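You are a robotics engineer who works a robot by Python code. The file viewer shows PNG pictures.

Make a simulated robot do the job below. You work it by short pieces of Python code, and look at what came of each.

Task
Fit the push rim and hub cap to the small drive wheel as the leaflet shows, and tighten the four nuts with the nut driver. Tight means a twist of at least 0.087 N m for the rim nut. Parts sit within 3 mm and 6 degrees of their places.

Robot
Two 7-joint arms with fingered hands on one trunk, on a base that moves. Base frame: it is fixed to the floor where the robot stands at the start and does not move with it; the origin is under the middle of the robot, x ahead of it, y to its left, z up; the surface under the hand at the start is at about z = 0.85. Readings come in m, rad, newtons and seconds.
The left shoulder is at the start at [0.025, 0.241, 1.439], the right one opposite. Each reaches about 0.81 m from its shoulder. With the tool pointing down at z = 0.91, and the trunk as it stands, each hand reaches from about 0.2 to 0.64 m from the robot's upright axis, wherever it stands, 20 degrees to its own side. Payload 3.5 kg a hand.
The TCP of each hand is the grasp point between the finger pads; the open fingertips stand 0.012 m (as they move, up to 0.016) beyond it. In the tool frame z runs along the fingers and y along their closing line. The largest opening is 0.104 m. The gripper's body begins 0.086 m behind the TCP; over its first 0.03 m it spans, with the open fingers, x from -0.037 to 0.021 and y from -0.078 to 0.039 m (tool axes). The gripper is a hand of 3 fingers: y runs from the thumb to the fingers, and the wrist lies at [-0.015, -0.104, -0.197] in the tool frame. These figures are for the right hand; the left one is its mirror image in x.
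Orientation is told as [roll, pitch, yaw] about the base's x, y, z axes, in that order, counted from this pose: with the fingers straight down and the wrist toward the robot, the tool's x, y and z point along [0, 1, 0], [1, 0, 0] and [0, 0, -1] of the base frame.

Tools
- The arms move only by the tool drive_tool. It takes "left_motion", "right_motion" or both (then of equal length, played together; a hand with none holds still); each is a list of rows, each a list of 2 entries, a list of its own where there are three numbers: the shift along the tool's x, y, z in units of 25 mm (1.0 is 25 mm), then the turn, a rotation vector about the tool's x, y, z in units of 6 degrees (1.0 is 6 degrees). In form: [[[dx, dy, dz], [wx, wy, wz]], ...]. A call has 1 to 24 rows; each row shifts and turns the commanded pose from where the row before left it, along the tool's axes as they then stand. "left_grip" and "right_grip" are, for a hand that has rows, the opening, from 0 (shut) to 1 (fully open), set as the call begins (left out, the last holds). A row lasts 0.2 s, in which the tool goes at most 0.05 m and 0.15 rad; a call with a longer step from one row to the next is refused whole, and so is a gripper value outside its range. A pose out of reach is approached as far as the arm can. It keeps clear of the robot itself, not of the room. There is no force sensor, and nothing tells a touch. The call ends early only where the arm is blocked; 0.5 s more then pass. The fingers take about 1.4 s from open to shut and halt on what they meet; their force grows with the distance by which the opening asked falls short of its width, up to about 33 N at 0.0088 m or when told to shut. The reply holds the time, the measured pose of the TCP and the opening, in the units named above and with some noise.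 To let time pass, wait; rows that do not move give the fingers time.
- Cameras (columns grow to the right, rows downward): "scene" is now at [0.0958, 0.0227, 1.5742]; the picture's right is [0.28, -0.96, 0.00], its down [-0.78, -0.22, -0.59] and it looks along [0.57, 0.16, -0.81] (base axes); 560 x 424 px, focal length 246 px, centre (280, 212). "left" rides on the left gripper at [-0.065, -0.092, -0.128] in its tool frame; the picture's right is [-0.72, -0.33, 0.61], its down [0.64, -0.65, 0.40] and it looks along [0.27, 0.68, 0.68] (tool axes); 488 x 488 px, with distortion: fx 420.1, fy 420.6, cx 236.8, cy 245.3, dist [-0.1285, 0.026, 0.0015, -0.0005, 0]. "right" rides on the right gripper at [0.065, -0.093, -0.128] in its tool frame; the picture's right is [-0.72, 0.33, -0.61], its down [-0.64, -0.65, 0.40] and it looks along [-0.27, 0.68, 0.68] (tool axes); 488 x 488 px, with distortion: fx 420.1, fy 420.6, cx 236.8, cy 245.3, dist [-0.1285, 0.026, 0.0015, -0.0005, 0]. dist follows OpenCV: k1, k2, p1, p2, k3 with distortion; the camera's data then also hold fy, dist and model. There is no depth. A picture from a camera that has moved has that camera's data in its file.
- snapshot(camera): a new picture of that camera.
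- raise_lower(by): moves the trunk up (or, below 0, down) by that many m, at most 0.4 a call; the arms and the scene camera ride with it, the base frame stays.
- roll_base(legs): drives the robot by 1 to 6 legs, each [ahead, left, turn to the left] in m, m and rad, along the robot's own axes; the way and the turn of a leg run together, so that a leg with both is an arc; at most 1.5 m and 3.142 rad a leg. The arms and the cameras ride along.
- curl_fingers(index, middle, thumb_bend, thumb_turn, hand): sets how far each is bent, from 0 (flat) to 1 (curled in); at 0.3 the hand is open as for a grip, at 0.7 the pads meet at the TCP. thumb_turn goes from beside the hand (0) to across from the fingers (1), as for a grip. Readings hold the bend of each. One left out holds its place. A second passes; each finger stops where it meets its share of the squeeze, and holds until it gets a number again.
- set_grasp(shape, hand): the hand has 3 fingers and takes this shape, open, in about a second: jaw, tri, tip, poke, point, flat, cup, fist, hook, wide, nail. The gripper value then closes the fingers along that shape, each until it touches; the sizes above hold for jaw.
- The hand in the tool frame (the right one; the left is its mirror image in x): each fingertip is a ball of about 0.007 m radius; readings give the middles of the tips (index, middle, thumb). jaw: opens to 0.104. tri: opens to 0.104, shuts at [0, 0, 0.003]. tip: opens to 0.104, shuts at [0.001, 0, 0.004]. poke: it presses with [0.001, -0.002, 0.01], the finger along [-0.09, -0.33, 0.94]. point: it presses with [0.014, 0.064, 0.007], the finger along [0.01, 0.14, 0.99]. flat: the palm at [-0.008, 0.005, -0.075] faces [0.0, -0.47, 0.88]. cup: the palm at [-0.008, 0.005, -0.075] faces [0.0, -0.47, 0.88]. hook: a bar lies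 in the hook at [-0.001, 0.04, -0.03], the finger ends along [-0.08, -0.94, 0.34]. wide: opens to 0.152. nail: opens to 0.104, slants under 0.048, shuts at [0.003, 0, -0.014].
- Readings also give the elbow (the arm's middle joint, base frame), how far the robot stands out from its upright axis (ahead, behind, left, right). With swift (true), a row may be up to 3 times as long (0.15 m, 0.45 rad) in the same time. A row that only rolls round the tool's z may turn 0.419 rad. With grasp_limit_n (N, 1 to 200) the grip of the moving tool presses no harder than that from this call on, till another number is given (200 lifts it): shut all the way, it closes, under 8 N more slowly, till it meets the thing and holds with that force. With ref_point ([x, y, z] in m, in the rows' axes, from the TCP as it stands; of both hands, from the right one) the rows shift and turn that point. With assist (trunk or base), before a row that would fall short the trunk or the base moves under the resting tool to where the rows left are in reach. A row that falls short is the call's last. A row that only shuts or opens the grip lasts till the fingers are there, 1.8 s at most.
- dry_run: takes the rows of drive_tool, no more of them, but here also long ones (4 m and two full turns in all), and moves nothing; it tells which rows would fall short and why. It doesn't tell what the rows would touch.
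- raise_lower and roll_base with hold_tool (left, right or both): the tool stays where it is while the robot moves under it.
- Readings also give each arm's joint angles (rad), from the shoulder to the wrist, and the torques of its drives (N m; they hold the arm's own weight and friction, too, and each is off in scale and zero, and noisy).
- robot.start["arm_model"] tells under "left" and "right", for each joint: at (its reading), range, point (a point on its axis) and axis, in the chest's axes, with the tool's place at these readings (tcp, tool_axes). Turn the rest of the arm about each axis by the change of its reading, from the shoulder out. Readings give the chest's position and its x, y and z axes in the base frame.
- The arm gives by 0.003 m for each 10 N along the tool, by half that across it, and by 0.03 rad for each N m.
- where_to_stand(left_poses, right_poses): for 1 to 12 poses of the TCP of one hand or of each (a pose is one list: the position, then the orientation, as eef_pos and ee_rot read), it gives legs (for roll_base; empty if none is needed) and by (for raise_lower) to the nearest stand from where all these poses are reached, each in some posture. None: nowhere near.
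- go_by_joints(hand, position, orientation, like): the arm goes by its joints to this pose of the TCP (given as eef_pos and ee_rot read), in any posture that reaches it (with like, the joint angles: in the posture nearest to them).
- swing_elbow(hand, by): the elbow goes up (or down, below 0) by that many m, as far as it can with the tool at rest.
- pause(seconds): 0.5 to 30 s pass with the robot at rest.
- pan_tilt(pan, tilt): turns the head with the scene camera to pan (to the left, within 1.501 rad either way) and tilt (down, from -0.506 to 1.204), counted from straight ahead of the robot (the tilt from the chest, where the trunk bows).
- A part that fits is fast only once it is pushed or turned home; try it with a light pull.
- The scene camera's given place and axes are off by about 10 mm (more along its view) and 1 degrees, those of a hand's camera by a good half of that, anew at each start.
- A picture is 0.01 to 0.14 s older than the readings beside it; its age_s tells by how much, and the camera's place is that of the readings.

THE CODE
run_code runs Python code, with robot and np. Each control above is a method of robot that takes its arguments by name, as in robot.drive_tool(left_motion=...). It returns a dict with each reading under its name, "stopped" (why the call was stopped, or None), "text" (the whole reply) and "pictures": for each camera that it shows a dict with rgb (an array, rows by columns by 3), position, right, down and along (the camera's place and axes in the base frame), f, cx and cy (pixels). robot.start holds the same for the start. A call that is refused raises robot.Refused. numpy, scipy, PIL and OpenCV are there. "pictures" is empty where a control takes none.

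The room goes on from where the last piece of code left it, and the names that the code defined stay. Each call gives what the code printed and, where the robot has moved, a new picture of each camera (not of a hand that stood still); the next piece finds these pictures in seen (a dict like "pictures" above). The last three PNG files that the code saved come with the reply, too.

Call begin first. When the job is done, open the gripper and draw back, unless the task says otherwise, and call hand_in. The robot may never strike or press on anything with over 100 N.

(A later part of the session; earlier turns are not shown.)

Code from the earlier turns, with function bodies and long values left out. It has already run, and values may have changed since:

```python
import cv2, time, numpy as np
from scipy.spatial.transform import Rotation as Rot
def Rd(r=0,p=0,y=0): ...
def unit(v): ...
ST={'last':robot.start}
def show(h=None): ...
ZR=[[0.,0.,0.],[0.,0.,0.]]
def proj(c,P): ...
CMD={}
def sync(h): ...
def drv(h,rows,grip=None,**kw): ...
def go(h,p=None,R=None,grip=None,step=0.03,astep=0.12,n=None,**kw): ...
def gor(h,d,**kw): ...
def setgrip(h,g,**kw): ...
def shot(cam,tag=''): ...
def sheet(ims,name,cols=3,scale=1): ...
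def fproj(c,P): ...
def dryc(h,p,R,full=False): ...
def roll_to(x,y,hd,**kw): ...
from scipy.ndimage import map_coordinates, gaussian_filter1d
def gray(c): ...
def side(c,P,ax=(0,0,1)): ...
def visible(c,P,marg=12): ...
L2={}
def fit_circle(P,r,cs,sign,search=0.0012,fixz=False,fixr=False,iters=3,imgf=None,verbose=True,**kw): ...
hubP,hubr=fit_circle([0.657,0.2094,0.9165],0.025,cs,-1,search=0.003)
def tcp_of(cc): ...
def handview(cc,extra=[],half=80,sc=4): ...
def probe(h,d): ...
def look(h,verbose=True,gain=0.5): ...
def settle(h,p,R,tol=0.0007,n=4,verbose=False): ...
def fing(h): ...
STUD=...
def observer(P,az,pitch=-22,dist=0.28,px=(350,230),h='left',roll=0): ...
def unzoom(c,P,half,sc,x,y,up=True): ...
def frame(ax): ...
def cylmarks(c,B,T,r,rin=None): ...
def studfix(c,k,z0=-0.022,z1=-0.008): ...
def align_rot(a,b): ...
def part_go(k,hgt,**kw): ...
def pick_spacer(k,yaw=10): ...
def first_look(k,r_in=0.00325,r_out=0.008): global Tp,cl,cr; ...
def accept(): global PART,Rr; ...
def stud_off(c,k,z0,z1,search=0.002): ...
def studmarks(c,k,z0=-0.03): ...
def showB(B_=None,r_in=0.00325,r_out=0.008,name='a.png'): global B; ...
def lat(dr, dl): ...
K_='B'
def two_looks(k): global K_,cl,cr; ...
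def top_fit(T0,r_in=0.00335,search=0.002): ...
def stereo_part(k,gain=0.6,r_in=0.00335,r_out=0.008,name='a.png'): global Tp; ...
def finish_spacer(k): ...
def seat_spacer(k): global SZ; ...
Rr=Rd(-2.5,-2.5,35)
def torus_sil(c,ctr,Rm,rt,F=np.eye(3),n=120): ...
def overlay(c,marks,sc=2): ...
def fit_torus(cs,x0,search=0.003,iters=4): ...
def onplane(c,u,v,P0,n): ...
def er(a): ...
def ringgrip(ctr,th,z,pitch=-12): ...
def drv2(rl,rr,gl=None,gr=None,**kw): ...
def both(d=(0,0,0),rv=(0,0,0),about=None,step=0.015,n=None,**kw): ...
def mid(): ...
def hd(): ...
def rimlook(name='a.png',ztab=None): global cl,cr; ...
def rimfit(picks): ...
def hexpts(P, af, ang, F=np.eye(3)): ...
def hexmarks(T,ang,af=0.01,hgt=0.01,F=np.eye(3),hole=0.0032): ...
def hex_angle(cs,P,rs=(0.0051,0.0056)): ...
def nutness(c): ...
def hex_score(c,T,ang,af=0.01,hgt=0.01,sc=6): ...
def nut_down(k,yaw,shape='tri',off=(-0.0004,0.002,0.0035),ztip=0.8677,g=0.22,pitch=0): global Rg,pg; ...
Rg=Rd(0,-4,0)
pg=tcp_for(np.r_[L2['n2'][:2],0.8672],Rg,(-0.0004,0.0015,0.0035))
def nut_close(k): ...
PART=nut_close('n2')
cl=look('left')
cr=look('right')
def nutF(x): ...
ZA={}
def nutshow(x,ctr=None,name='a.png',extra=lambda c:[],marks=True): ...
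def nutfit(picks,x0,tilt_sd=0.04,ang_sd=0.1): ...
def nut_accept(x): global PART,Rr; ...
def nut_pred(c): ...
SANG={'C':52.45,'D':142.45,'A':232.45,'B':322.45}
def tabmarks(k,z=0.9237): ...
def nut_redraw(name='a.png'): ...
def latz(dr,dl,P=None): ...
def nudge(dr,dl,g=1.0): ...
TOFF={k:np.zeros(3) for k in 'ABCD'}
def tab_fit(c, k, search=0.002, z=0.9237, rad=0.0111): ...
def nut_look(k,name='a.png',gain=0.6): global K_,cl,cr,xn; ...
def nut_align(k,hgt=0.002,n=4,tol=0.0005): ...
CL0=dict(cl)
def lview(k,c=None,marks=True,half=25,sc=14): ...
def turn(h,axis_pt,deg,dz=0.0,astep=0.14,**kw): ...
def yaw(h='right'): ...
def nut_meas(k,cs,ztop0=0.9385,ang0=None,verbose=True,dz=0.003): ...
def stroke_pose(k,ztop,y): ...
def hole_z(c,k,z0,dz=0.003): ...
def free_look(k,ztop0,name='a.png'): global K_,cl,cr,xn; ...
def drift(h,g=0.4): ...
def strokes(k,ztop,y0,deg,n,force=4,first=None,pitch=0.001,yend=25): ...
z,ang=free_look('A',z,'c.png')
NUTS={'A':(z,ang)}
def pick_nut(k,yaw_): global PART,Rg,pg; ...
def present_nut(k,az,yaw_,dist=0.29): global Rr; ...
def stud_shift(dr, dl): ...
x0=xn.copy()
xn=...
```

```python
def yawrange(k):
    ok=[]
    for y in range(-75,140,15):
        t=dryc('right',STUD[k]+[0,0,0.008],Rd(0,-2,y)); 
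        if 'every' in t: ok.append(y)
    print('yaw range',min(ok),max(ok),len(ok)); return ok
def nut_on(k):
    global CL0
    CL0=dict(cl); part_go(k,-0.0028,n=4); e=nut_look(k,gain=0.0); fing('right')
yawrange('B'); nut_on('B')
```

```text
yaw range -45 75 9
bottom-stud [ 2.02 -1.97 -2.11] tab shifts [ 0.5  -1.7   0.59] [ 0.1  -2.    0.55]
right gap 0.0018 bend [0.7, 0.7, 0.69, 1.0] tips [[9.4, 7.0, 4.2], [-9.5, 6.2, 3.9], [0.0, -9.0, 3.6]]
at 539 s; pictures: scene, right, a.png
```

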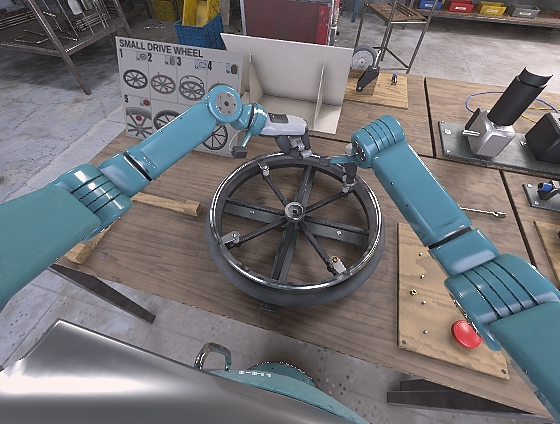

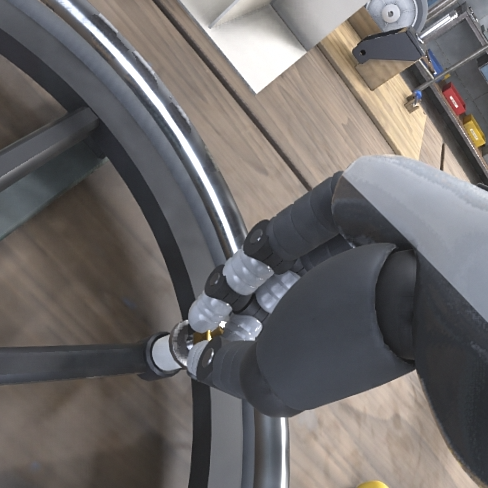

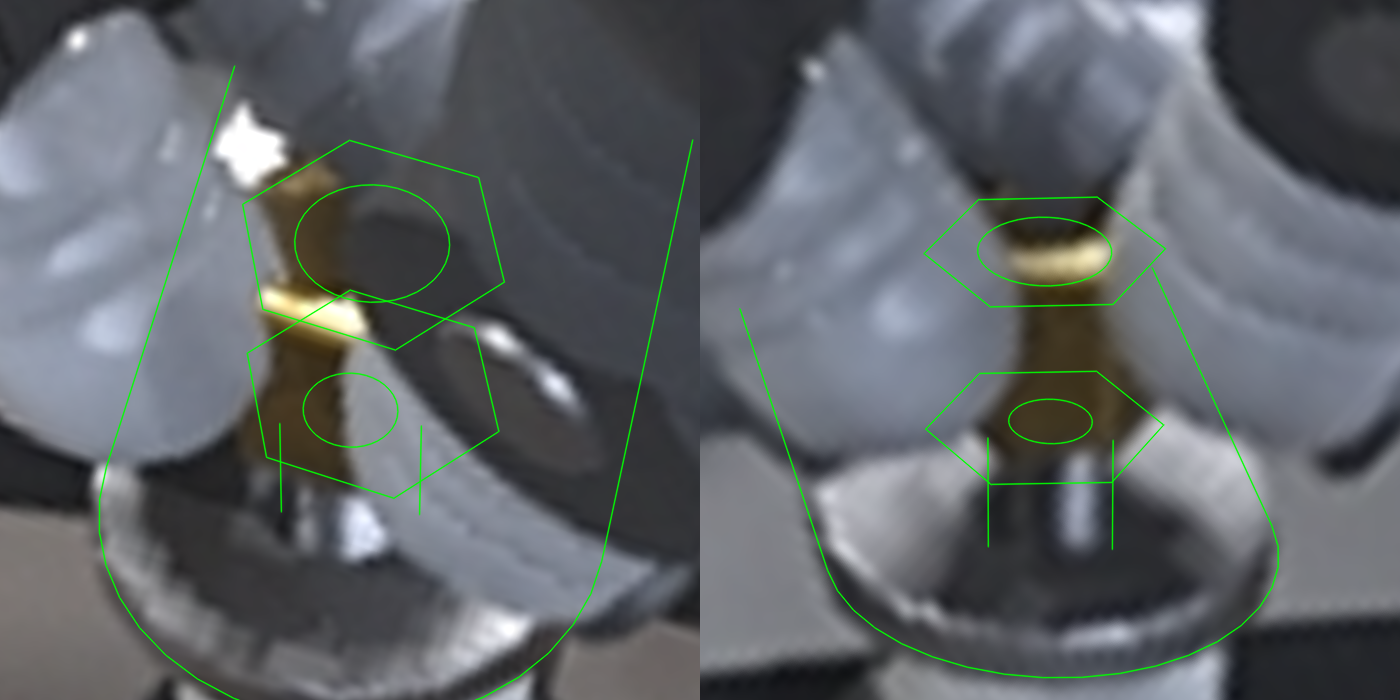

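```python
ims=[lview('B',half=25,sc=9)[0]]
n_=side(cr,STUD['B']); sgn=np.sign((ZA['r'][:,:2]@(proj(cr,STUD['B']+0.001*n_)[0]-proj(cr,STUD['B'])[0]))[0])
gor('right',-sgn*n_*0.0009+[0,0,-0.0003]); ims.append(lview('B',half=25,sc=9)[0])
turn('right',STUD['B'],-50,dz=-0.0002); ims.append(lview('B',half=25,sc=9)[0]); fing('right')
setgrip('right',0.2); ims.append(lview('B',half=25,sc=9)[0]); sheet(ims,'b.png',4)
gor('right',[0,0,0.015]); go('right',STUD['B']+[0,0,0.045],Rd(0,0,25),grip=0.35)
z,ang=free_look('B',0.939)
```

```text
STOPPED: stopped in row 7 (right hand): the arm was blocked; the commanded pose is now the measured one
!! ['stopped in row 7 (right hand): the arm was blocked; the commanded pose is now the measured one'] [ 4.7972  0.8156 -5.9762] [ 1.4993 -4.3201  4.5629]
right gap 0.0016 bend [0.71, 0.71, 0.69, 1.0] tips [[7.8, 4.2, 3.2], [-9.5, 3.9, 3.2], [1.2, -9.2, 2.7]]
note: pose error right [ 1.1 -5.   3. ] [-0.6557  0.1395 -0.879 ]
note: pose error right [ 0.  -6.3 -1.7] [-0.51    0.5889 -0.8795]
note: pose error right [ 1.9629 -5.4685 -3.    ] [-0.3827  0.833  -0.6493]
nut B gap to tab mm: right 4.95 left 4.15 angle 5.2 [2.4 9.9]
at 548 s; pictures: scene, right, left, b.png, a.png
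```

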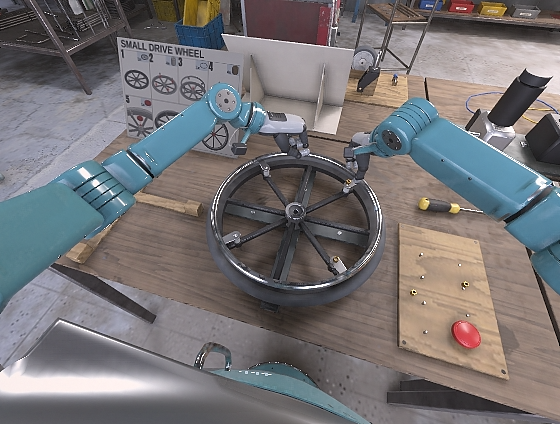

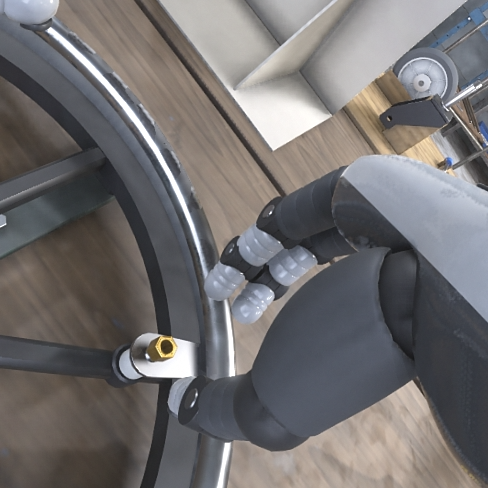

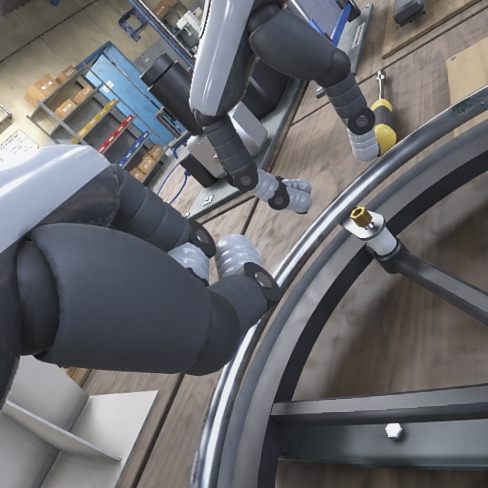

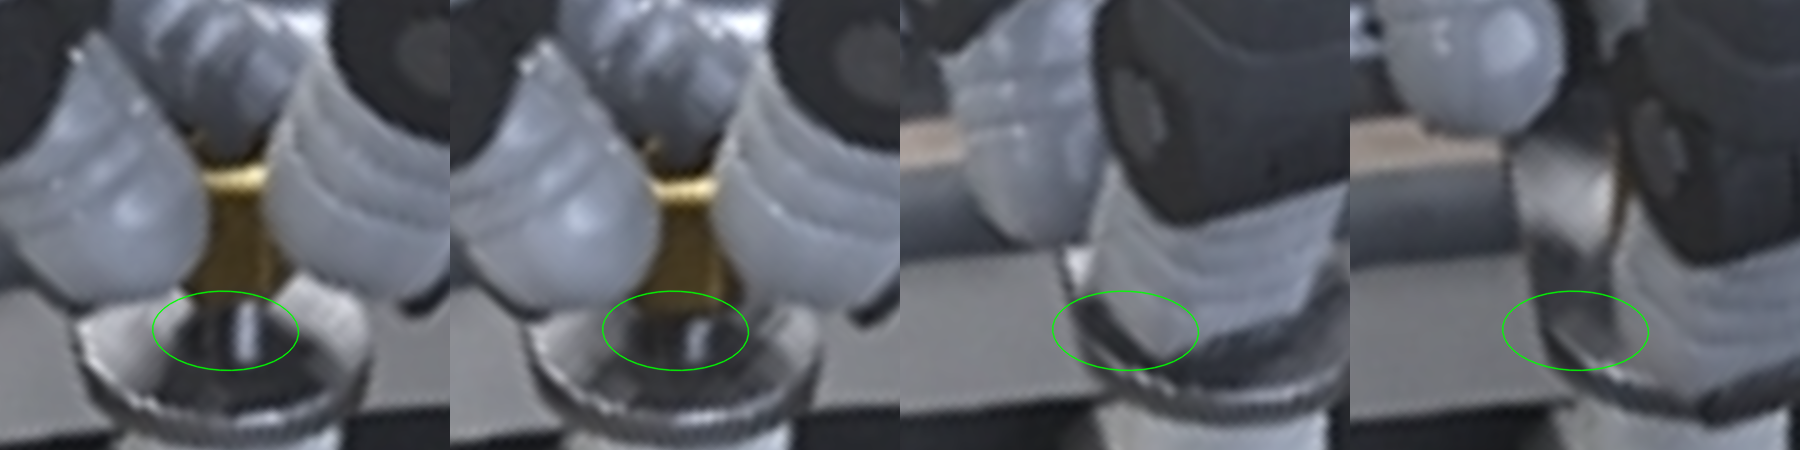

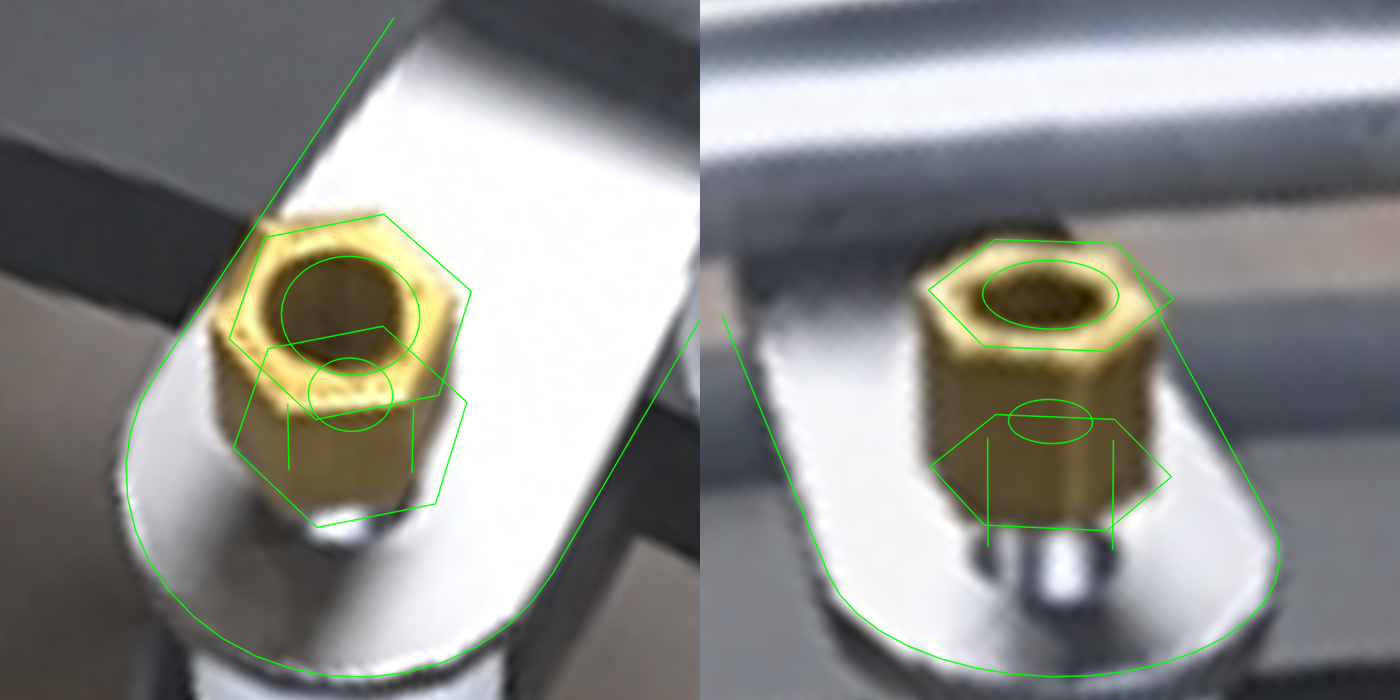

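```python
lib10=r'''
def hand_spheres(h,p,R):
    sx=1 if h=='right' else -1
    S=[([0.065*sx,-0.091,-0.135],0.03),([0.04*sx,-0.085,-0.155],0.025),([0,-0.02,-0.10],0.052),([0,-0.055,-0.145],0.045),([-0.015*sx,-0.104,-0.197],0.06),([0,0.02,-0.05],0.035),([0,-0.03,-0.05],0.03),([0,0,-0.01],0.028)]
    sh=ST['last'][h+'_shape']
    if sh=='flat': S+=[([0,0.06,-0.045],0.03),([0,0.1,-0.025],0.025)]
    return np.array([p+R@np.array(c) for c,r in S]),np.array([r for c,r in S])
def clearance(pr,Rr_,pl=None,Rl_=None):
    if pl is None: pl,Rl_=CMD['left']
    a,ra=hand_spheres('right',pr,Rr_); b,rb=hand_spheres('left',pl,Rl_)
    return (np.linalg.norm(a[:,None]-b[None],axis=2)-ra[:,None]-rb[None]).min()
def rows_clear(h,rows):
    p,R=CMD[h]; p=p.copy(); o=CMD['left' if h=='right' else 'right']; m=[]
    for d,w in [ZR]+list(rows):
        p=p+R@(np.array(d)*0.025); R=R@Rot.from_rotvec(np.radians(np.array(w)*6)).as_matrix()
        m.append(clearance(p,R,*o) if h=='right' else clearance(*o,p,R))
    return m
GUARD={'min':0.012}
if '_drv0' not in globals(): _drv0=drv
def drv(h,rows,grip=None,**kw):
    m=rows_clear(h,rows)
    if min(m)<GUARD['min'] and min(m)<m[0]-0.002: raise RuntimeError('hands too close: %.3f'%min(m))
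    r=_drv0(h,rows,grip,**kw)
    if r.get('stopped'): raise RuntimeError('blocked')
    return r
'''
open('lib10.py','w').write(lib10); exec(lib10)
plB,RlB=observer(STUD['B']+[0,0,0.005],-48,dist=0.29)
for y in (14,0,-15,-25,-36): print(y,round(clearance(STUD['B']+[0,0,0.011],Rd(0,-2,y),plB,RlB),3))
plA,RlA=observer(STUD['A']+[0,0,0.005],-70,dist=0.28); print('A',[round(clearance(STUD['A']+[0,0,0.011],Rd(0,-2,y),plA,RlA),3) for y in (20,-10,-20)])
sync('left'); sync('right'); show()
pl,Rl=observer(STUD['B']+[0,0,0.005],-55,dist=0.40,pitch=-28); print(pl,[round(clearance(STUD['B']+[0,0,0.011],Rd(0,-2,y),pl,Rl),3) for y in (75,20,-10,-20,-35,-45)],dryc('left',pl,Rl))
go('left',pl,Rl); a=look('left'); b=look('right')
for c in (a,b):
    for k in 'BA':
        if visible(c,STUD[k]): cc=dict(c); tab_fit(cc,k,search=0.003); print(c['cam'],k,np.round(cc['tabsh'],2))
    if visible(c,hubP): fit_circle(hubP,0.026,[c],-1,fixz=True,fixr=True)
```

```text
14 0.043
0 0.023
-15 -0.005
-25 -0.024
-36 -0.04
A [np.float64(0.046), np.float64(0.035), np.float64(0.025)]
left p [0.7619 0.2441 0.9978] rpy [ -2.3 -21.1 -51.2] gap 0.0001 q [0.958, 0.469, -0.754, 1.241, 1.492, -0.92, -0.733] t 547.9
right p [0.7874 0.1052 0.973 ] rpy [ 0.   0.9 24.4] gap 0.0346 q [1.253, 0.246, -1.269, 1.222, 0.761, -1.108, 0.686] t 547.9
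[0.7112 0.3244 1.0353] [np.float64(0.159), np.float64(0.129), np.float64(0.074), np.float64(0.061), np.float64(0.052), np.float64(0.055)] every row is in reach
look left 246 n 11 true [0.7104 0.3251 1.0366] true-cmd mm [-0.78  0.69  1.26] deg [ 0.01  0.02 -0.08]
look right 247 n 6 true [0.7873 0.1051 0.9727] true-cmd mm [-0.13 -0.08 -0.26] deg [ 0.07 -0.05 -0.03]
left B [-0.4   0.6   0.55]
right B [-0.1  0.4  0.8]
at 549 s; pictures: scene, left
```

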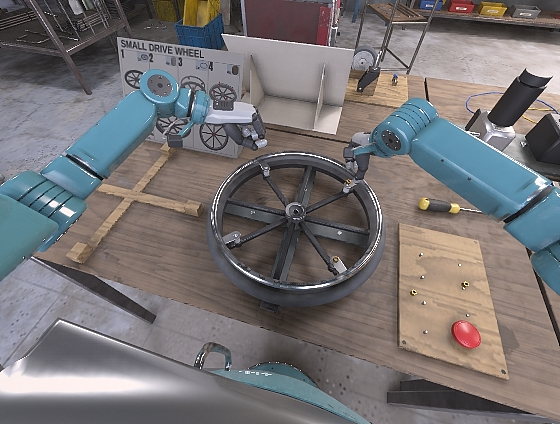

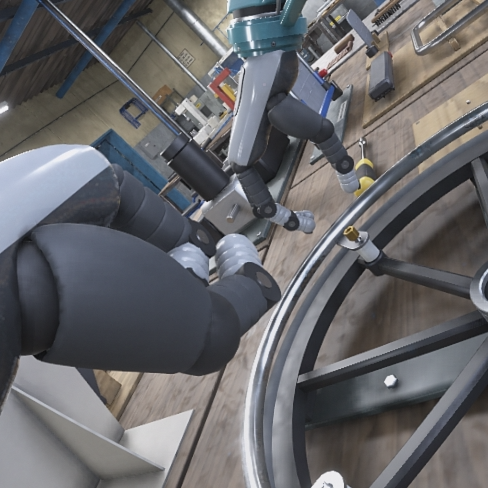

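```python
TOFF['B']=np.array([-0.0001,-0.0003,0])
z=strokes('B',0.9379,72,112,6,first=65); z,ang=free_look('B',z)
```

```text
0 err [ 0.5 -0.5 -0.2] [-0.5  0.5  1.2] tips y [  7.5   6.9 -10.4] tq7 0.03
1 err [-0.6  1.   1.2] [0.7 1.1 1.6] tips y [  5.8   7.7 -10.9] tq7 0.11
2 err [-1.  -0.3  0.9] [1.4 0.8 0.3] tips y [ 7.7  8.4 -9.3] tq7 0.25
3 err [-0.1  0.4 -0.2] [0.8 0.2 0.5] tips y [  7.9   6.1 -11.5] tq7 0.15
4 err [-0.2  0.2  1. ] [1.1 1.  0.7] tips y [  5.8   7.7 -10.9] tq7 -0.03
5 err [ 0.1 -0.3  1.6] [ 0.9  0.7 -0.5] tips y [  7.9   7.2 -11.7] tq7 0.11
nut B gap to tab mm: right 3.9 left 3.4 angle -26.0 [-26.2  -4.1]
at 609 s; pictures: scene, right, a.png
```

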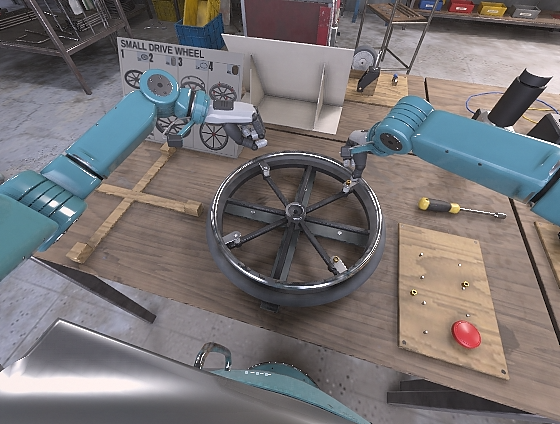

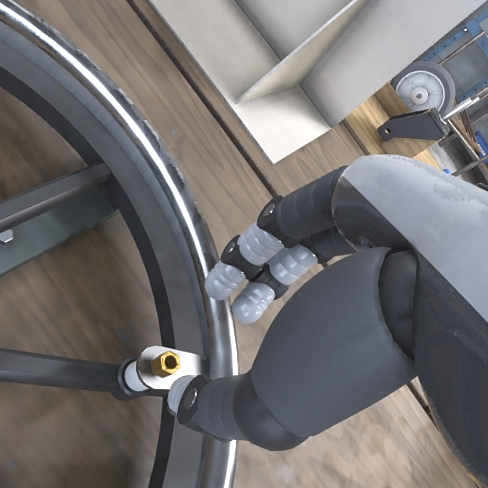

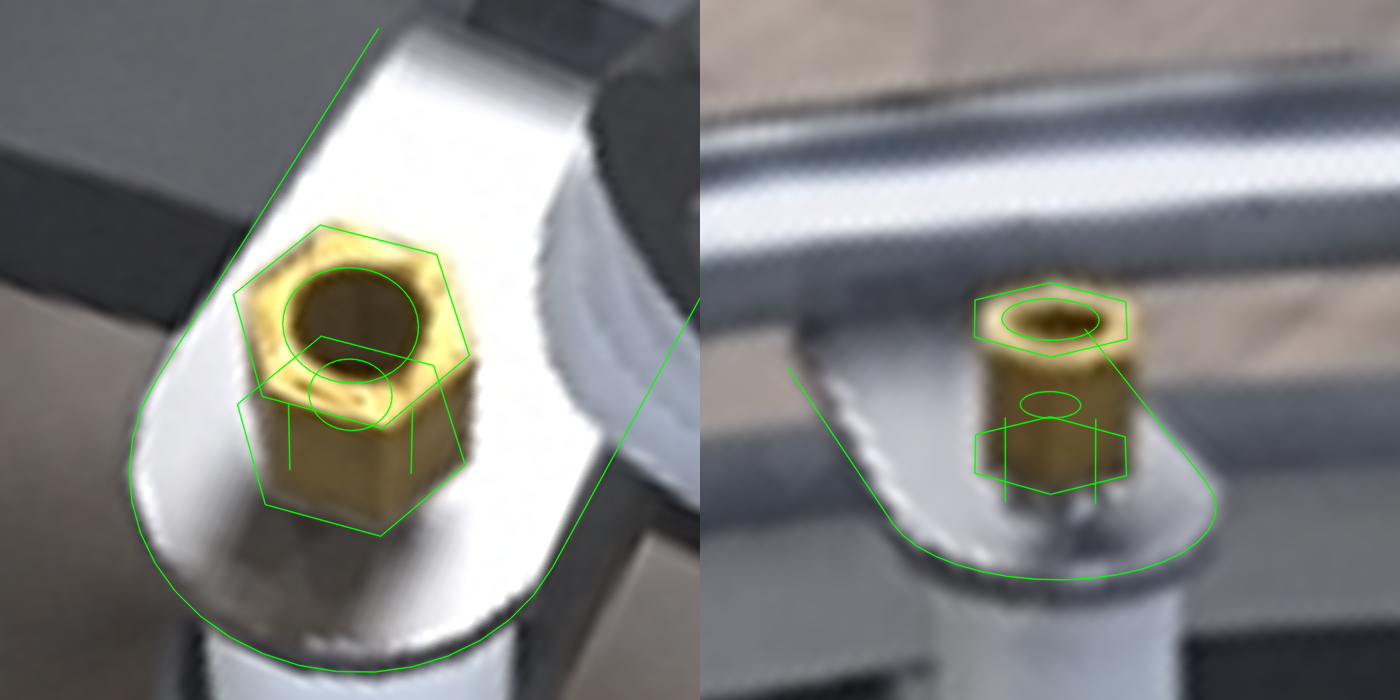

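```python
TOFF['B']=np.zeros(3)
z=strokes('B',0.937,74,116,6); z,ang=free_look('B',z)
```

```text
0 err [-0.4 -0.7 -0.6] [-0.1 -0.1  0.1] tips y [ 8.1  8.2 -9.7] tq7 0.09
1 err [0.5 0.1 1. ] [-1.4 -0.7 -0. ] tips y [ 9.4  7.9 -8.5] tq7 0.12
2 err [1.7 1.2 1.7] [-2.3  1.2  0. ] tips y [  7.9   7.3 -10.7] tq7 -0.01
3 err [-1.2  0.2 -1.4] [ 0.3  0.1 -0.2] tips y [ 6.9  6.  -9.9] tq7 0.05
4 err [-0.5 -0.1  0.9] [0.6 1.6 0.1] tips y [ 8.3  6.9 -9.5] tq7 0.1
5 err [-1.2  1.3 -0.8] [-1.1  1.8  0.9] tips y [ 7.1  6.7 -8.4] tq7 0.14
nut B gap to tab mm: right -0.08 left 1.52 angle -28.1 [-28.7  -0. ]
at 672 s; pictures: scene, a.png
```

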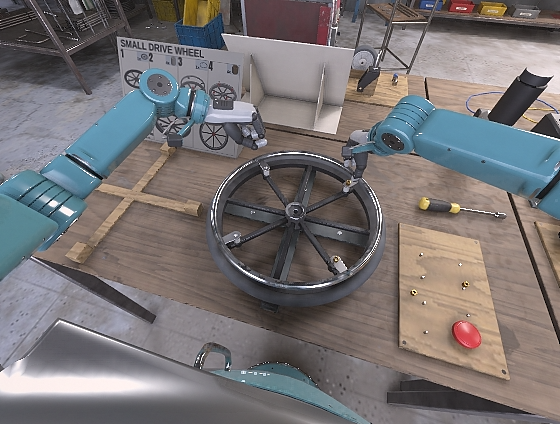

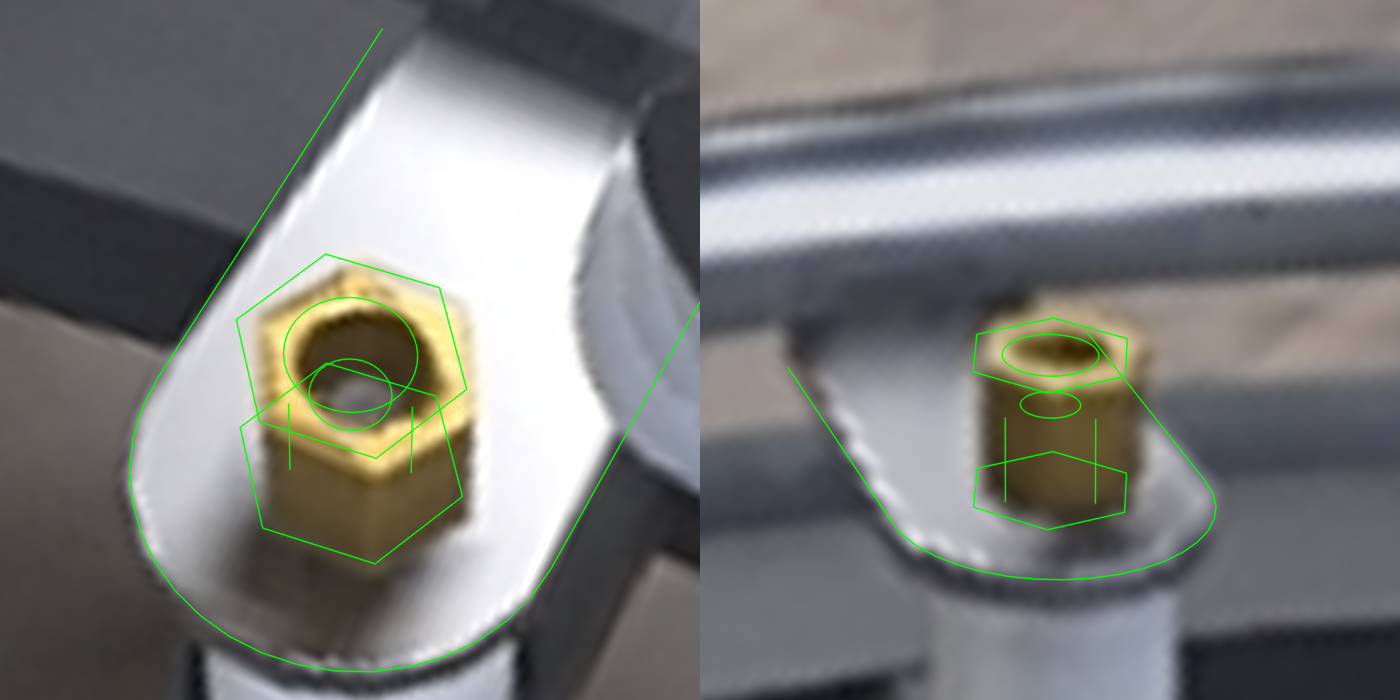

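```python
z=strokes('B',0.9351,74,116,3,first=ang+60); z,ang=free_look('B',0.9343,'c.png'); NUTS['B']=(z,ang)
go('right',[0.64,-0.08,1.03],Rd(0,0,25)); go('left',[0.55,0.32,1.08],Rd(0,-15,-50))
r=roll_to(0.146,0.27,7.3); show()
pick_nut('n3',41)
```

```text
0 err [-0.7 -0.2 -0.4] [-0.8  0.9 -2. ] tips y [ 7.7  8.7 -8.9] tq7 0.08
1 err [-0.9 -0.1 -0.7] [-0.4  2.1 -1. ] tips y [ 6.   7.2 -7.3] tq7 0.19
2 err [-1.5  0.3 -1.9] [ 1.1  1.3 -0.5] tips y [  6.9   7.2 -10.8] tq7 0.03
nut B gap to tab mm: right -1.15 left 0.85 angle 15.8 [19.3  2.5]
base [0.1442 0.2702 0.116 ] chest [0.1701, 0.2732, 1.2782]
left p [0.52   0.5218 1.0805] rpy [ -0.2 -14.9 -50.1] gap 0.0 q [0.585, 1.222, -0.483, 2.241, 1.545, -0.906, -0.225] t 710.1
right p [0.6083 0.1206 1.029 ] rpy [ 0.1  0.1 24.9] gap 0.0339 q [1.508, 1.082, -1.602, 2.231, 0.895, -1.086, 0.997] t 710.1
settled right tries 4 err mm [ 0.35  0.42 -0.11] n 27
look right 274 n 21 true [ 0.6503 -0.2087  0.873 ] true-cmd mm [0.54 0.09 0.6 ] deg [ 0.06  0.11 -0.18]
right gap 0.002 bend [0.69, 0.7, 0.68, 1.0] tips [[9.0, 8.1, 3.3], [-8.6, 4.6, 4.7], [0.5, -9.2, 2.7]]
look right 275 n 20 true [ 0.65   -0.209   0.8726] true-cmd mm [ 0.27 -0.13  0.16] deg [ 0.04  0.12 -0.19]
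right gap 0.0 bend [0.68, 0.7, 0.69, 1.0] tips [[9.0, 8.1, 3.3], [-8.0, 5.5, 3.5], [0.7, -8.9, 2.9]]
look right 276 n 38 true [ 0.6502 -0.2093  0.8959] true-cmd mm [ 0.48 -0.43 -0.53] deg [ 0.1   0.15 -0.2 ]
{'T': array([0.3, 0.6, 2.6]), 'B': array([ 0.3,  0.5, 12.6]), 'X': array([-863.2,  504.8,    6.6])}
at 721 s; pictures: scene, right, left, c.png, b.png
```

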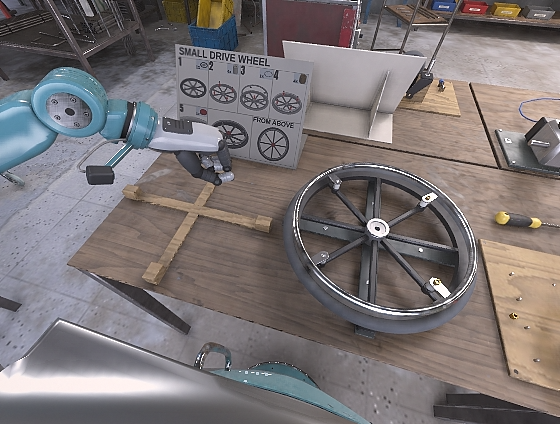

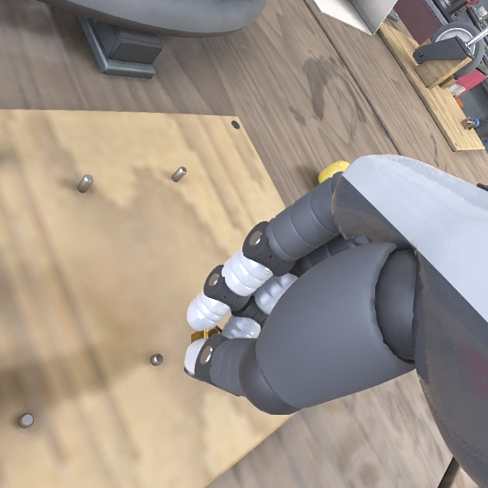

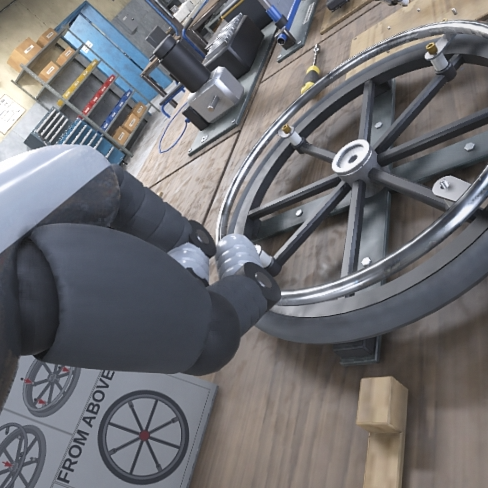

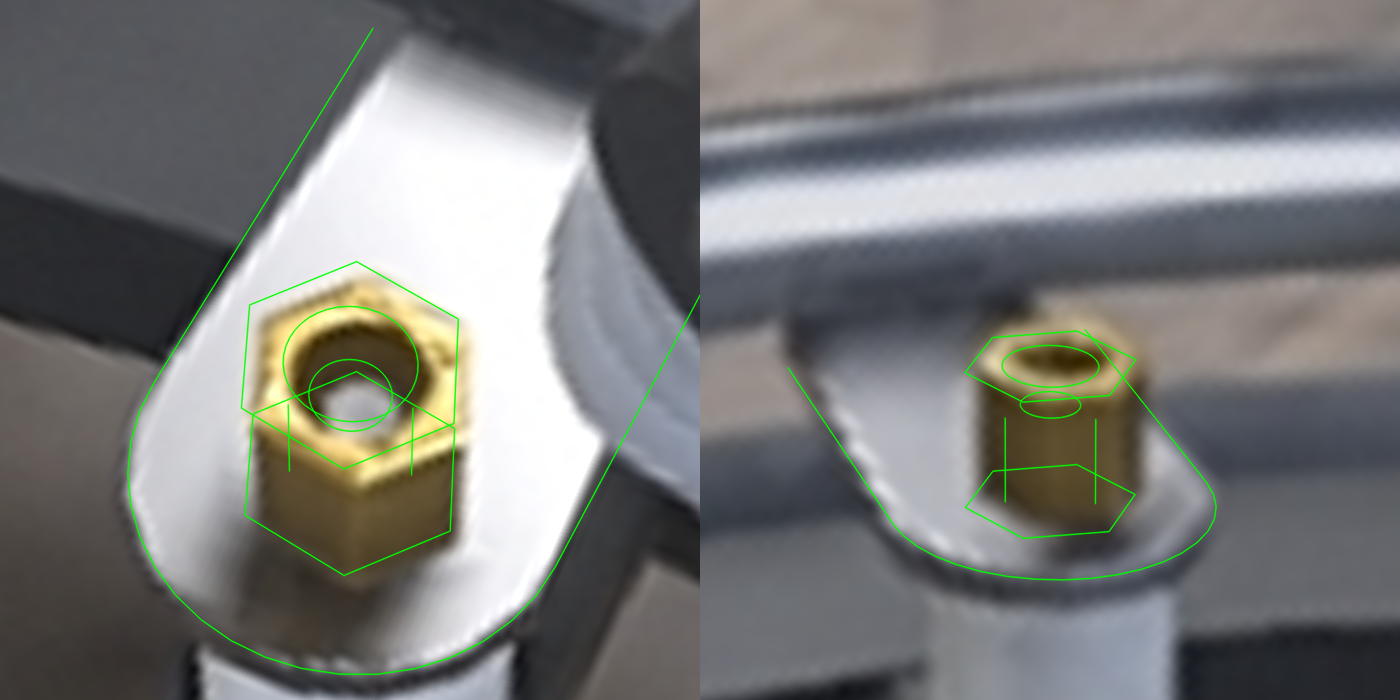

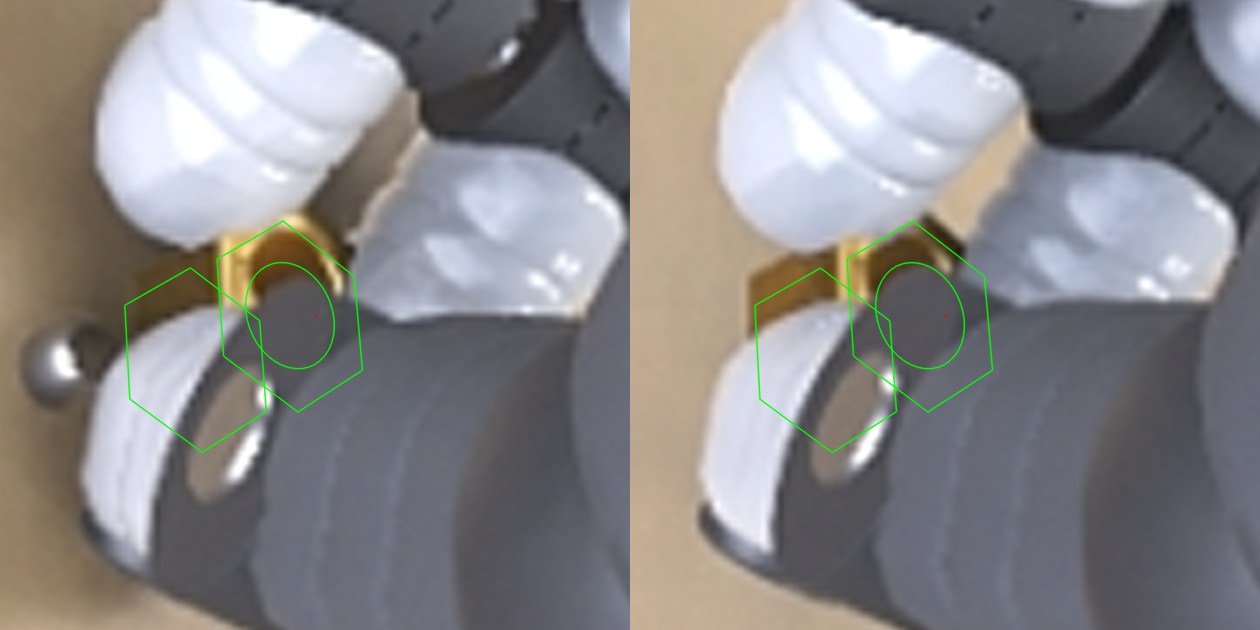

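```python
PART=dict(T=np.array([-0.2,2.2,3.5])/1e3,B=np.array([0.3,2.4,13.5])/1e3,X=np.array([0,1.,0]))
def present_nut(k,az,yaw_,dist=0.29,pitch=-22):
    global Rr
    pl,Rl=observer(STUD[k]+[0,0,0.005],az,dist=dist,pitch=pitch); t=dryc('left',pl,Rl); print(t,'clearance',[round(float(clearance(STUD[k]+[0,0,0.011],Rd(0,-2,y),pl,Rl)),3) for y in (yaw_,yaw_-20,yaw_-40)])
    if 'every' not in t: return
    gor('left',[0,0,0.03]); go('left',pl+[0,0,0.02],Rl); go('left',pl,Rl)
    R=Rd(0,-1,yaw_); Rr=align_rot(R@(PART['T']-PART['B']),[0,0,1])@R; p=CMD['right'][0]
    go('right',[p[0],p[1],0.985],step=0.015); go('right',STUD[k]+[0,0,0.05],Rr,step=0.02); look('right',False,gain=0.7)
    part_go(k,0.007); nut_look(k)
present_nut('C',-55,25,dist=0.31)
```

```text
every row is in reach clearance [0.065, 0.048, 0.008]
note: pose error right [-2.3315  4.4629 -2.    ] [-0.103   0.0803 -0.2434]
bottom-stud [ 0.1  -2.26  8.17] tab shifts [-2.   -0.9   0.61] [-0.7  -0.6   0.67]
at 733 s; pictures: scene, right, left, a.png
```

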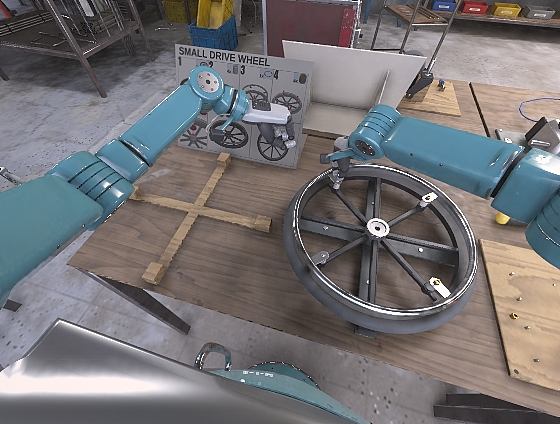

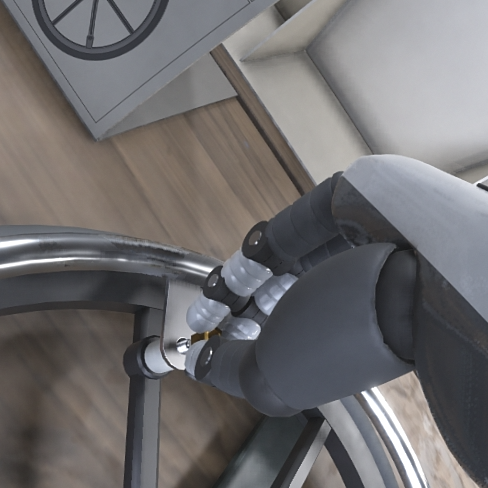

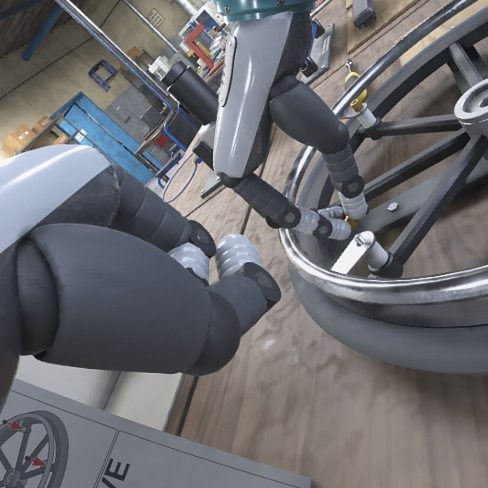

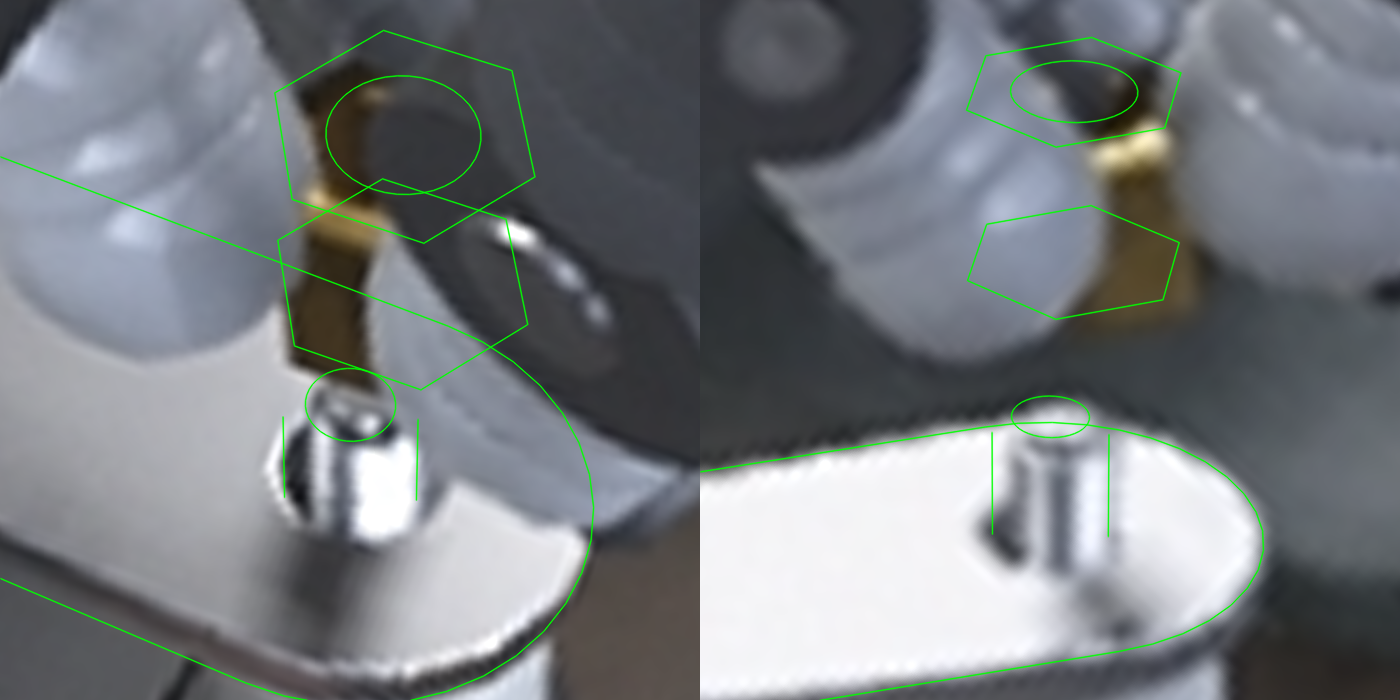

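```python
def tab_fit(c,k,search=0.003,z=0.9237,rad=0.0111):
    c0=np.r_[STUD[k][:2],z]+TOFF[k]; n=side(c,c0); v=unit(np.cross(n,c0-c['position']))
    angs=SANG[k]+np.linspace(90,270,37); E=np.array([er(a) for a in angs]); P=c0+rad*E
    for sg in(90,-90):
        for d in (0.002,0.004,0.006,0.008,0.010,0.012): P=np.vstack([P,c0+rad*er(SANG[k]+sg)+d*er(SANG[k])]); E=np.vstack([E,er(SANG[k]+sg)])
    img=np.log(gray(c)+10); g=np.arange(-search,search+1e-9,0.0001)
    S=g[:,None,None]*n+g[None,:,None]*v; dl=0.0005; Q=P[None,None]+S[:,:,None]
    uvi,_=fproj(c,(Q-dl*E).reshape(-1,3)); uvo,_=fproj(c,(Q+dl*E).reshape(-1,3))
    f=lambda uv:map_coordinates(img,[uv[:,1],uv[:,0]],order=1,mode='nearest')
    D=(f(uvi)-f(uvo)).reshape(Q.shape[:-1]); sc=(np.sqrt(np.maximum(D,0))+0.2*np.sqrt(np.maximum(-D,0))).mean(-1)-0.008*(g[:,None]**2+g[None]**2)/1e-6
    a,b=np.unravel_index(sc.argmax(),sc.shape); sh=g[a]*n+g[b]*v
    c['position']=c['position']-sh; c['tabsh']=(g[a]*1e3,g[b]*1e3,sc.max()); return sh
def nut_look(k,name='a.png',gain=0.6,keep_left=False):
    global cr,cl,K_,xn
    K_=k; cr=look('right',False,gain=0); tab_fit(cr,k)
    if keep_left: old=cl; cl=dict(shot('left')); cl.update({kk:old[kk] for kk in('position','right','down','along','tabsh')})
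    else: cl=look('left',False,gain=0); tab_fit(cl,k)
    p,R=tcp_of(cr); pc,Rc=CMD['right']; CMD['right']=(pc+gain*(p-pc),Rot.from_rotvec(0.4*Rot.from_matrix(R@Rc.T).as_rotvec()).as_matrix()@Rc)
    xn=nut_pred(cr); e=xn[:3]-0.01*nutF(xn)[:,2]-STUD[k]
    print('bottom-stud',(e*1e3).round(2),'tab shifts',np.round(cr['tabsh'],2),np.round(cl['tabsh'],2))
    nut_redraw(name); return e
def nut_align(k,hgt=0.002,n=4,tol=0.0005):
    for i in range(n):
        part_go(k,hgt); e=nut_look(k,keep_left=True)
        if np.linalg.norm(e[:2])<tol: break
    return e
TOFF['C']=np.array([0.0005,0.00057,0.0005])
part_go('C',0.006); nut_look('C')
```

```text
bottom-stud [-0.05 -0.95  6.16] tab shifts [-0.5   0.3   0.48] [-0.2 -1.   0.7]
at 734 s; pictures: scene, a.png
```

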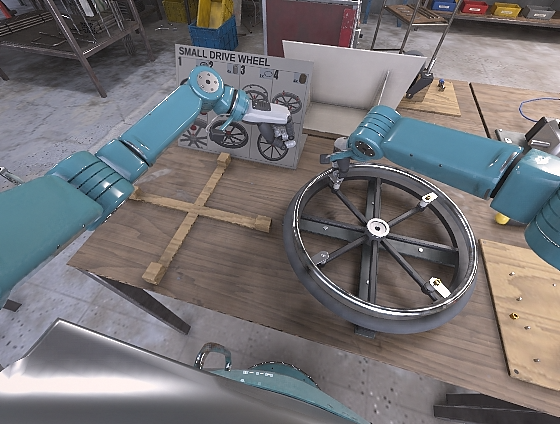

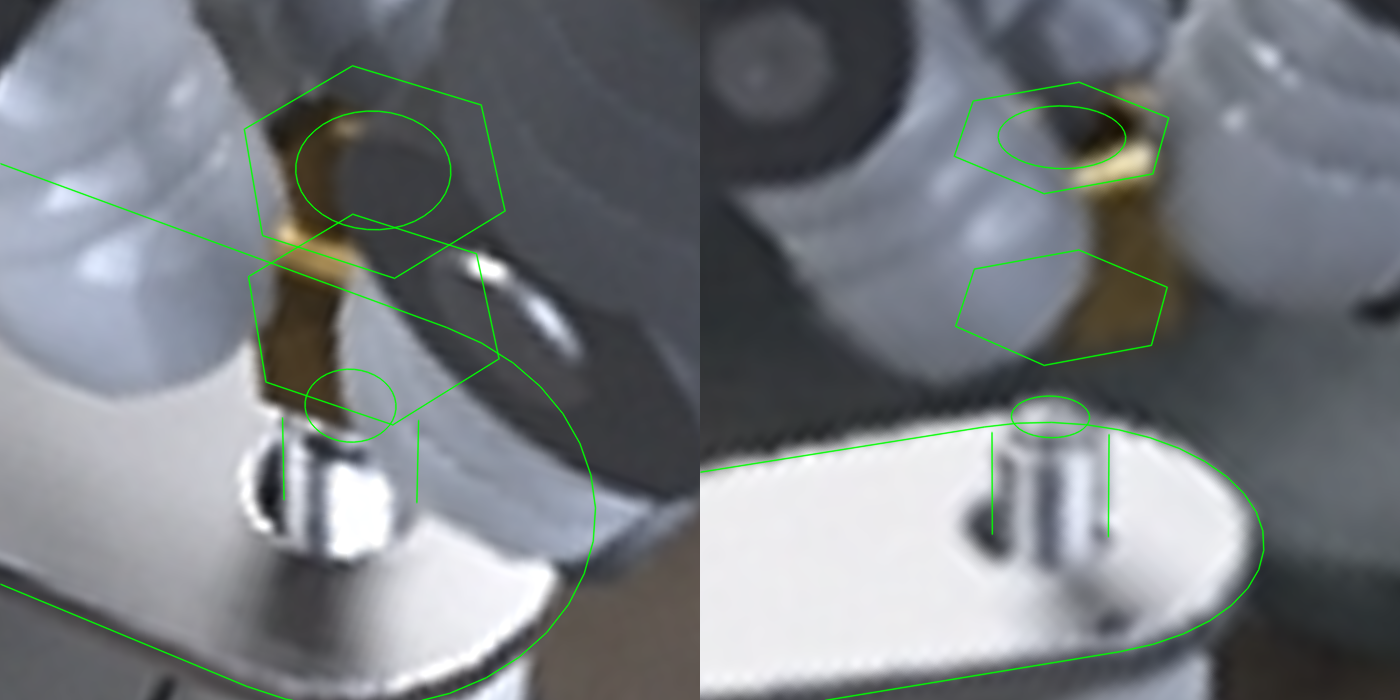

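```python
def camshift(h,dx,dy):
    c=cr if h=='r' else cl; P=STUD[K_]; n=side(c,P); v=unit(np.cross(n,P-c['position'])); A=ZA[h][:,:2]
    J=np.array([A@(proj(c,P+0.001*e)[0]-proj(c,P)[0]) for e in(n,v)]).T; s_=np.linalg.solve(J,[dx,dy])*0.001
    c['position']=c['position']-s_[0]*n-s_[1]*v; return s_[0]*n+s_[1]*v
def resync():
    p,R=tcp_of(cr); pc,Rc=CMD['right']; CMD['right']=(pc+0.6*(p-pc),Rc)
sh=camshift('r',-12,12); xn=nut_pred(cr); CMD['right']=(CMD['right'][0]-0.6*sh,CMD['right'][1])
xn=nutfit([('r',115,1,276,234),('r',115,0,260,402),('l',115,0,1062,355),('l',175,0,1172,335),('l',175,1,1156,168)],xn,tilt_sd=0.06,ang_sd=0.06)
nut_redraw('b.png'); nut_accept(xn); part_go('C',0.002); nut_look('C',keep_left=True,gain=0)
```

```text
T [0.7558 0.3359 0.947 ] tilt [4.  5.6] +- [1.3 1.5] ang 24.8 dz -0.05 res [-1.   0.1  1.  -0.1 -0.3  0.7 -1.   0.7  1.2 -1.4  1.2  1.6 -0.  -0. ]
{'T': array([-0.4,  1.9,  4. ]), 'B': array([ 1.1,  1.5, 13.9]), 'X': array([  2. , 999.2,  39.4])} [-8.9 -2.2 25. ]
bottom-stud [0.54 1.55 2.27] tab shifts [ 0.7  -0.2   0.46] [-0.2 -1.   0.7]
at 735 s; pictures: scene, right, b.png, a.png
```

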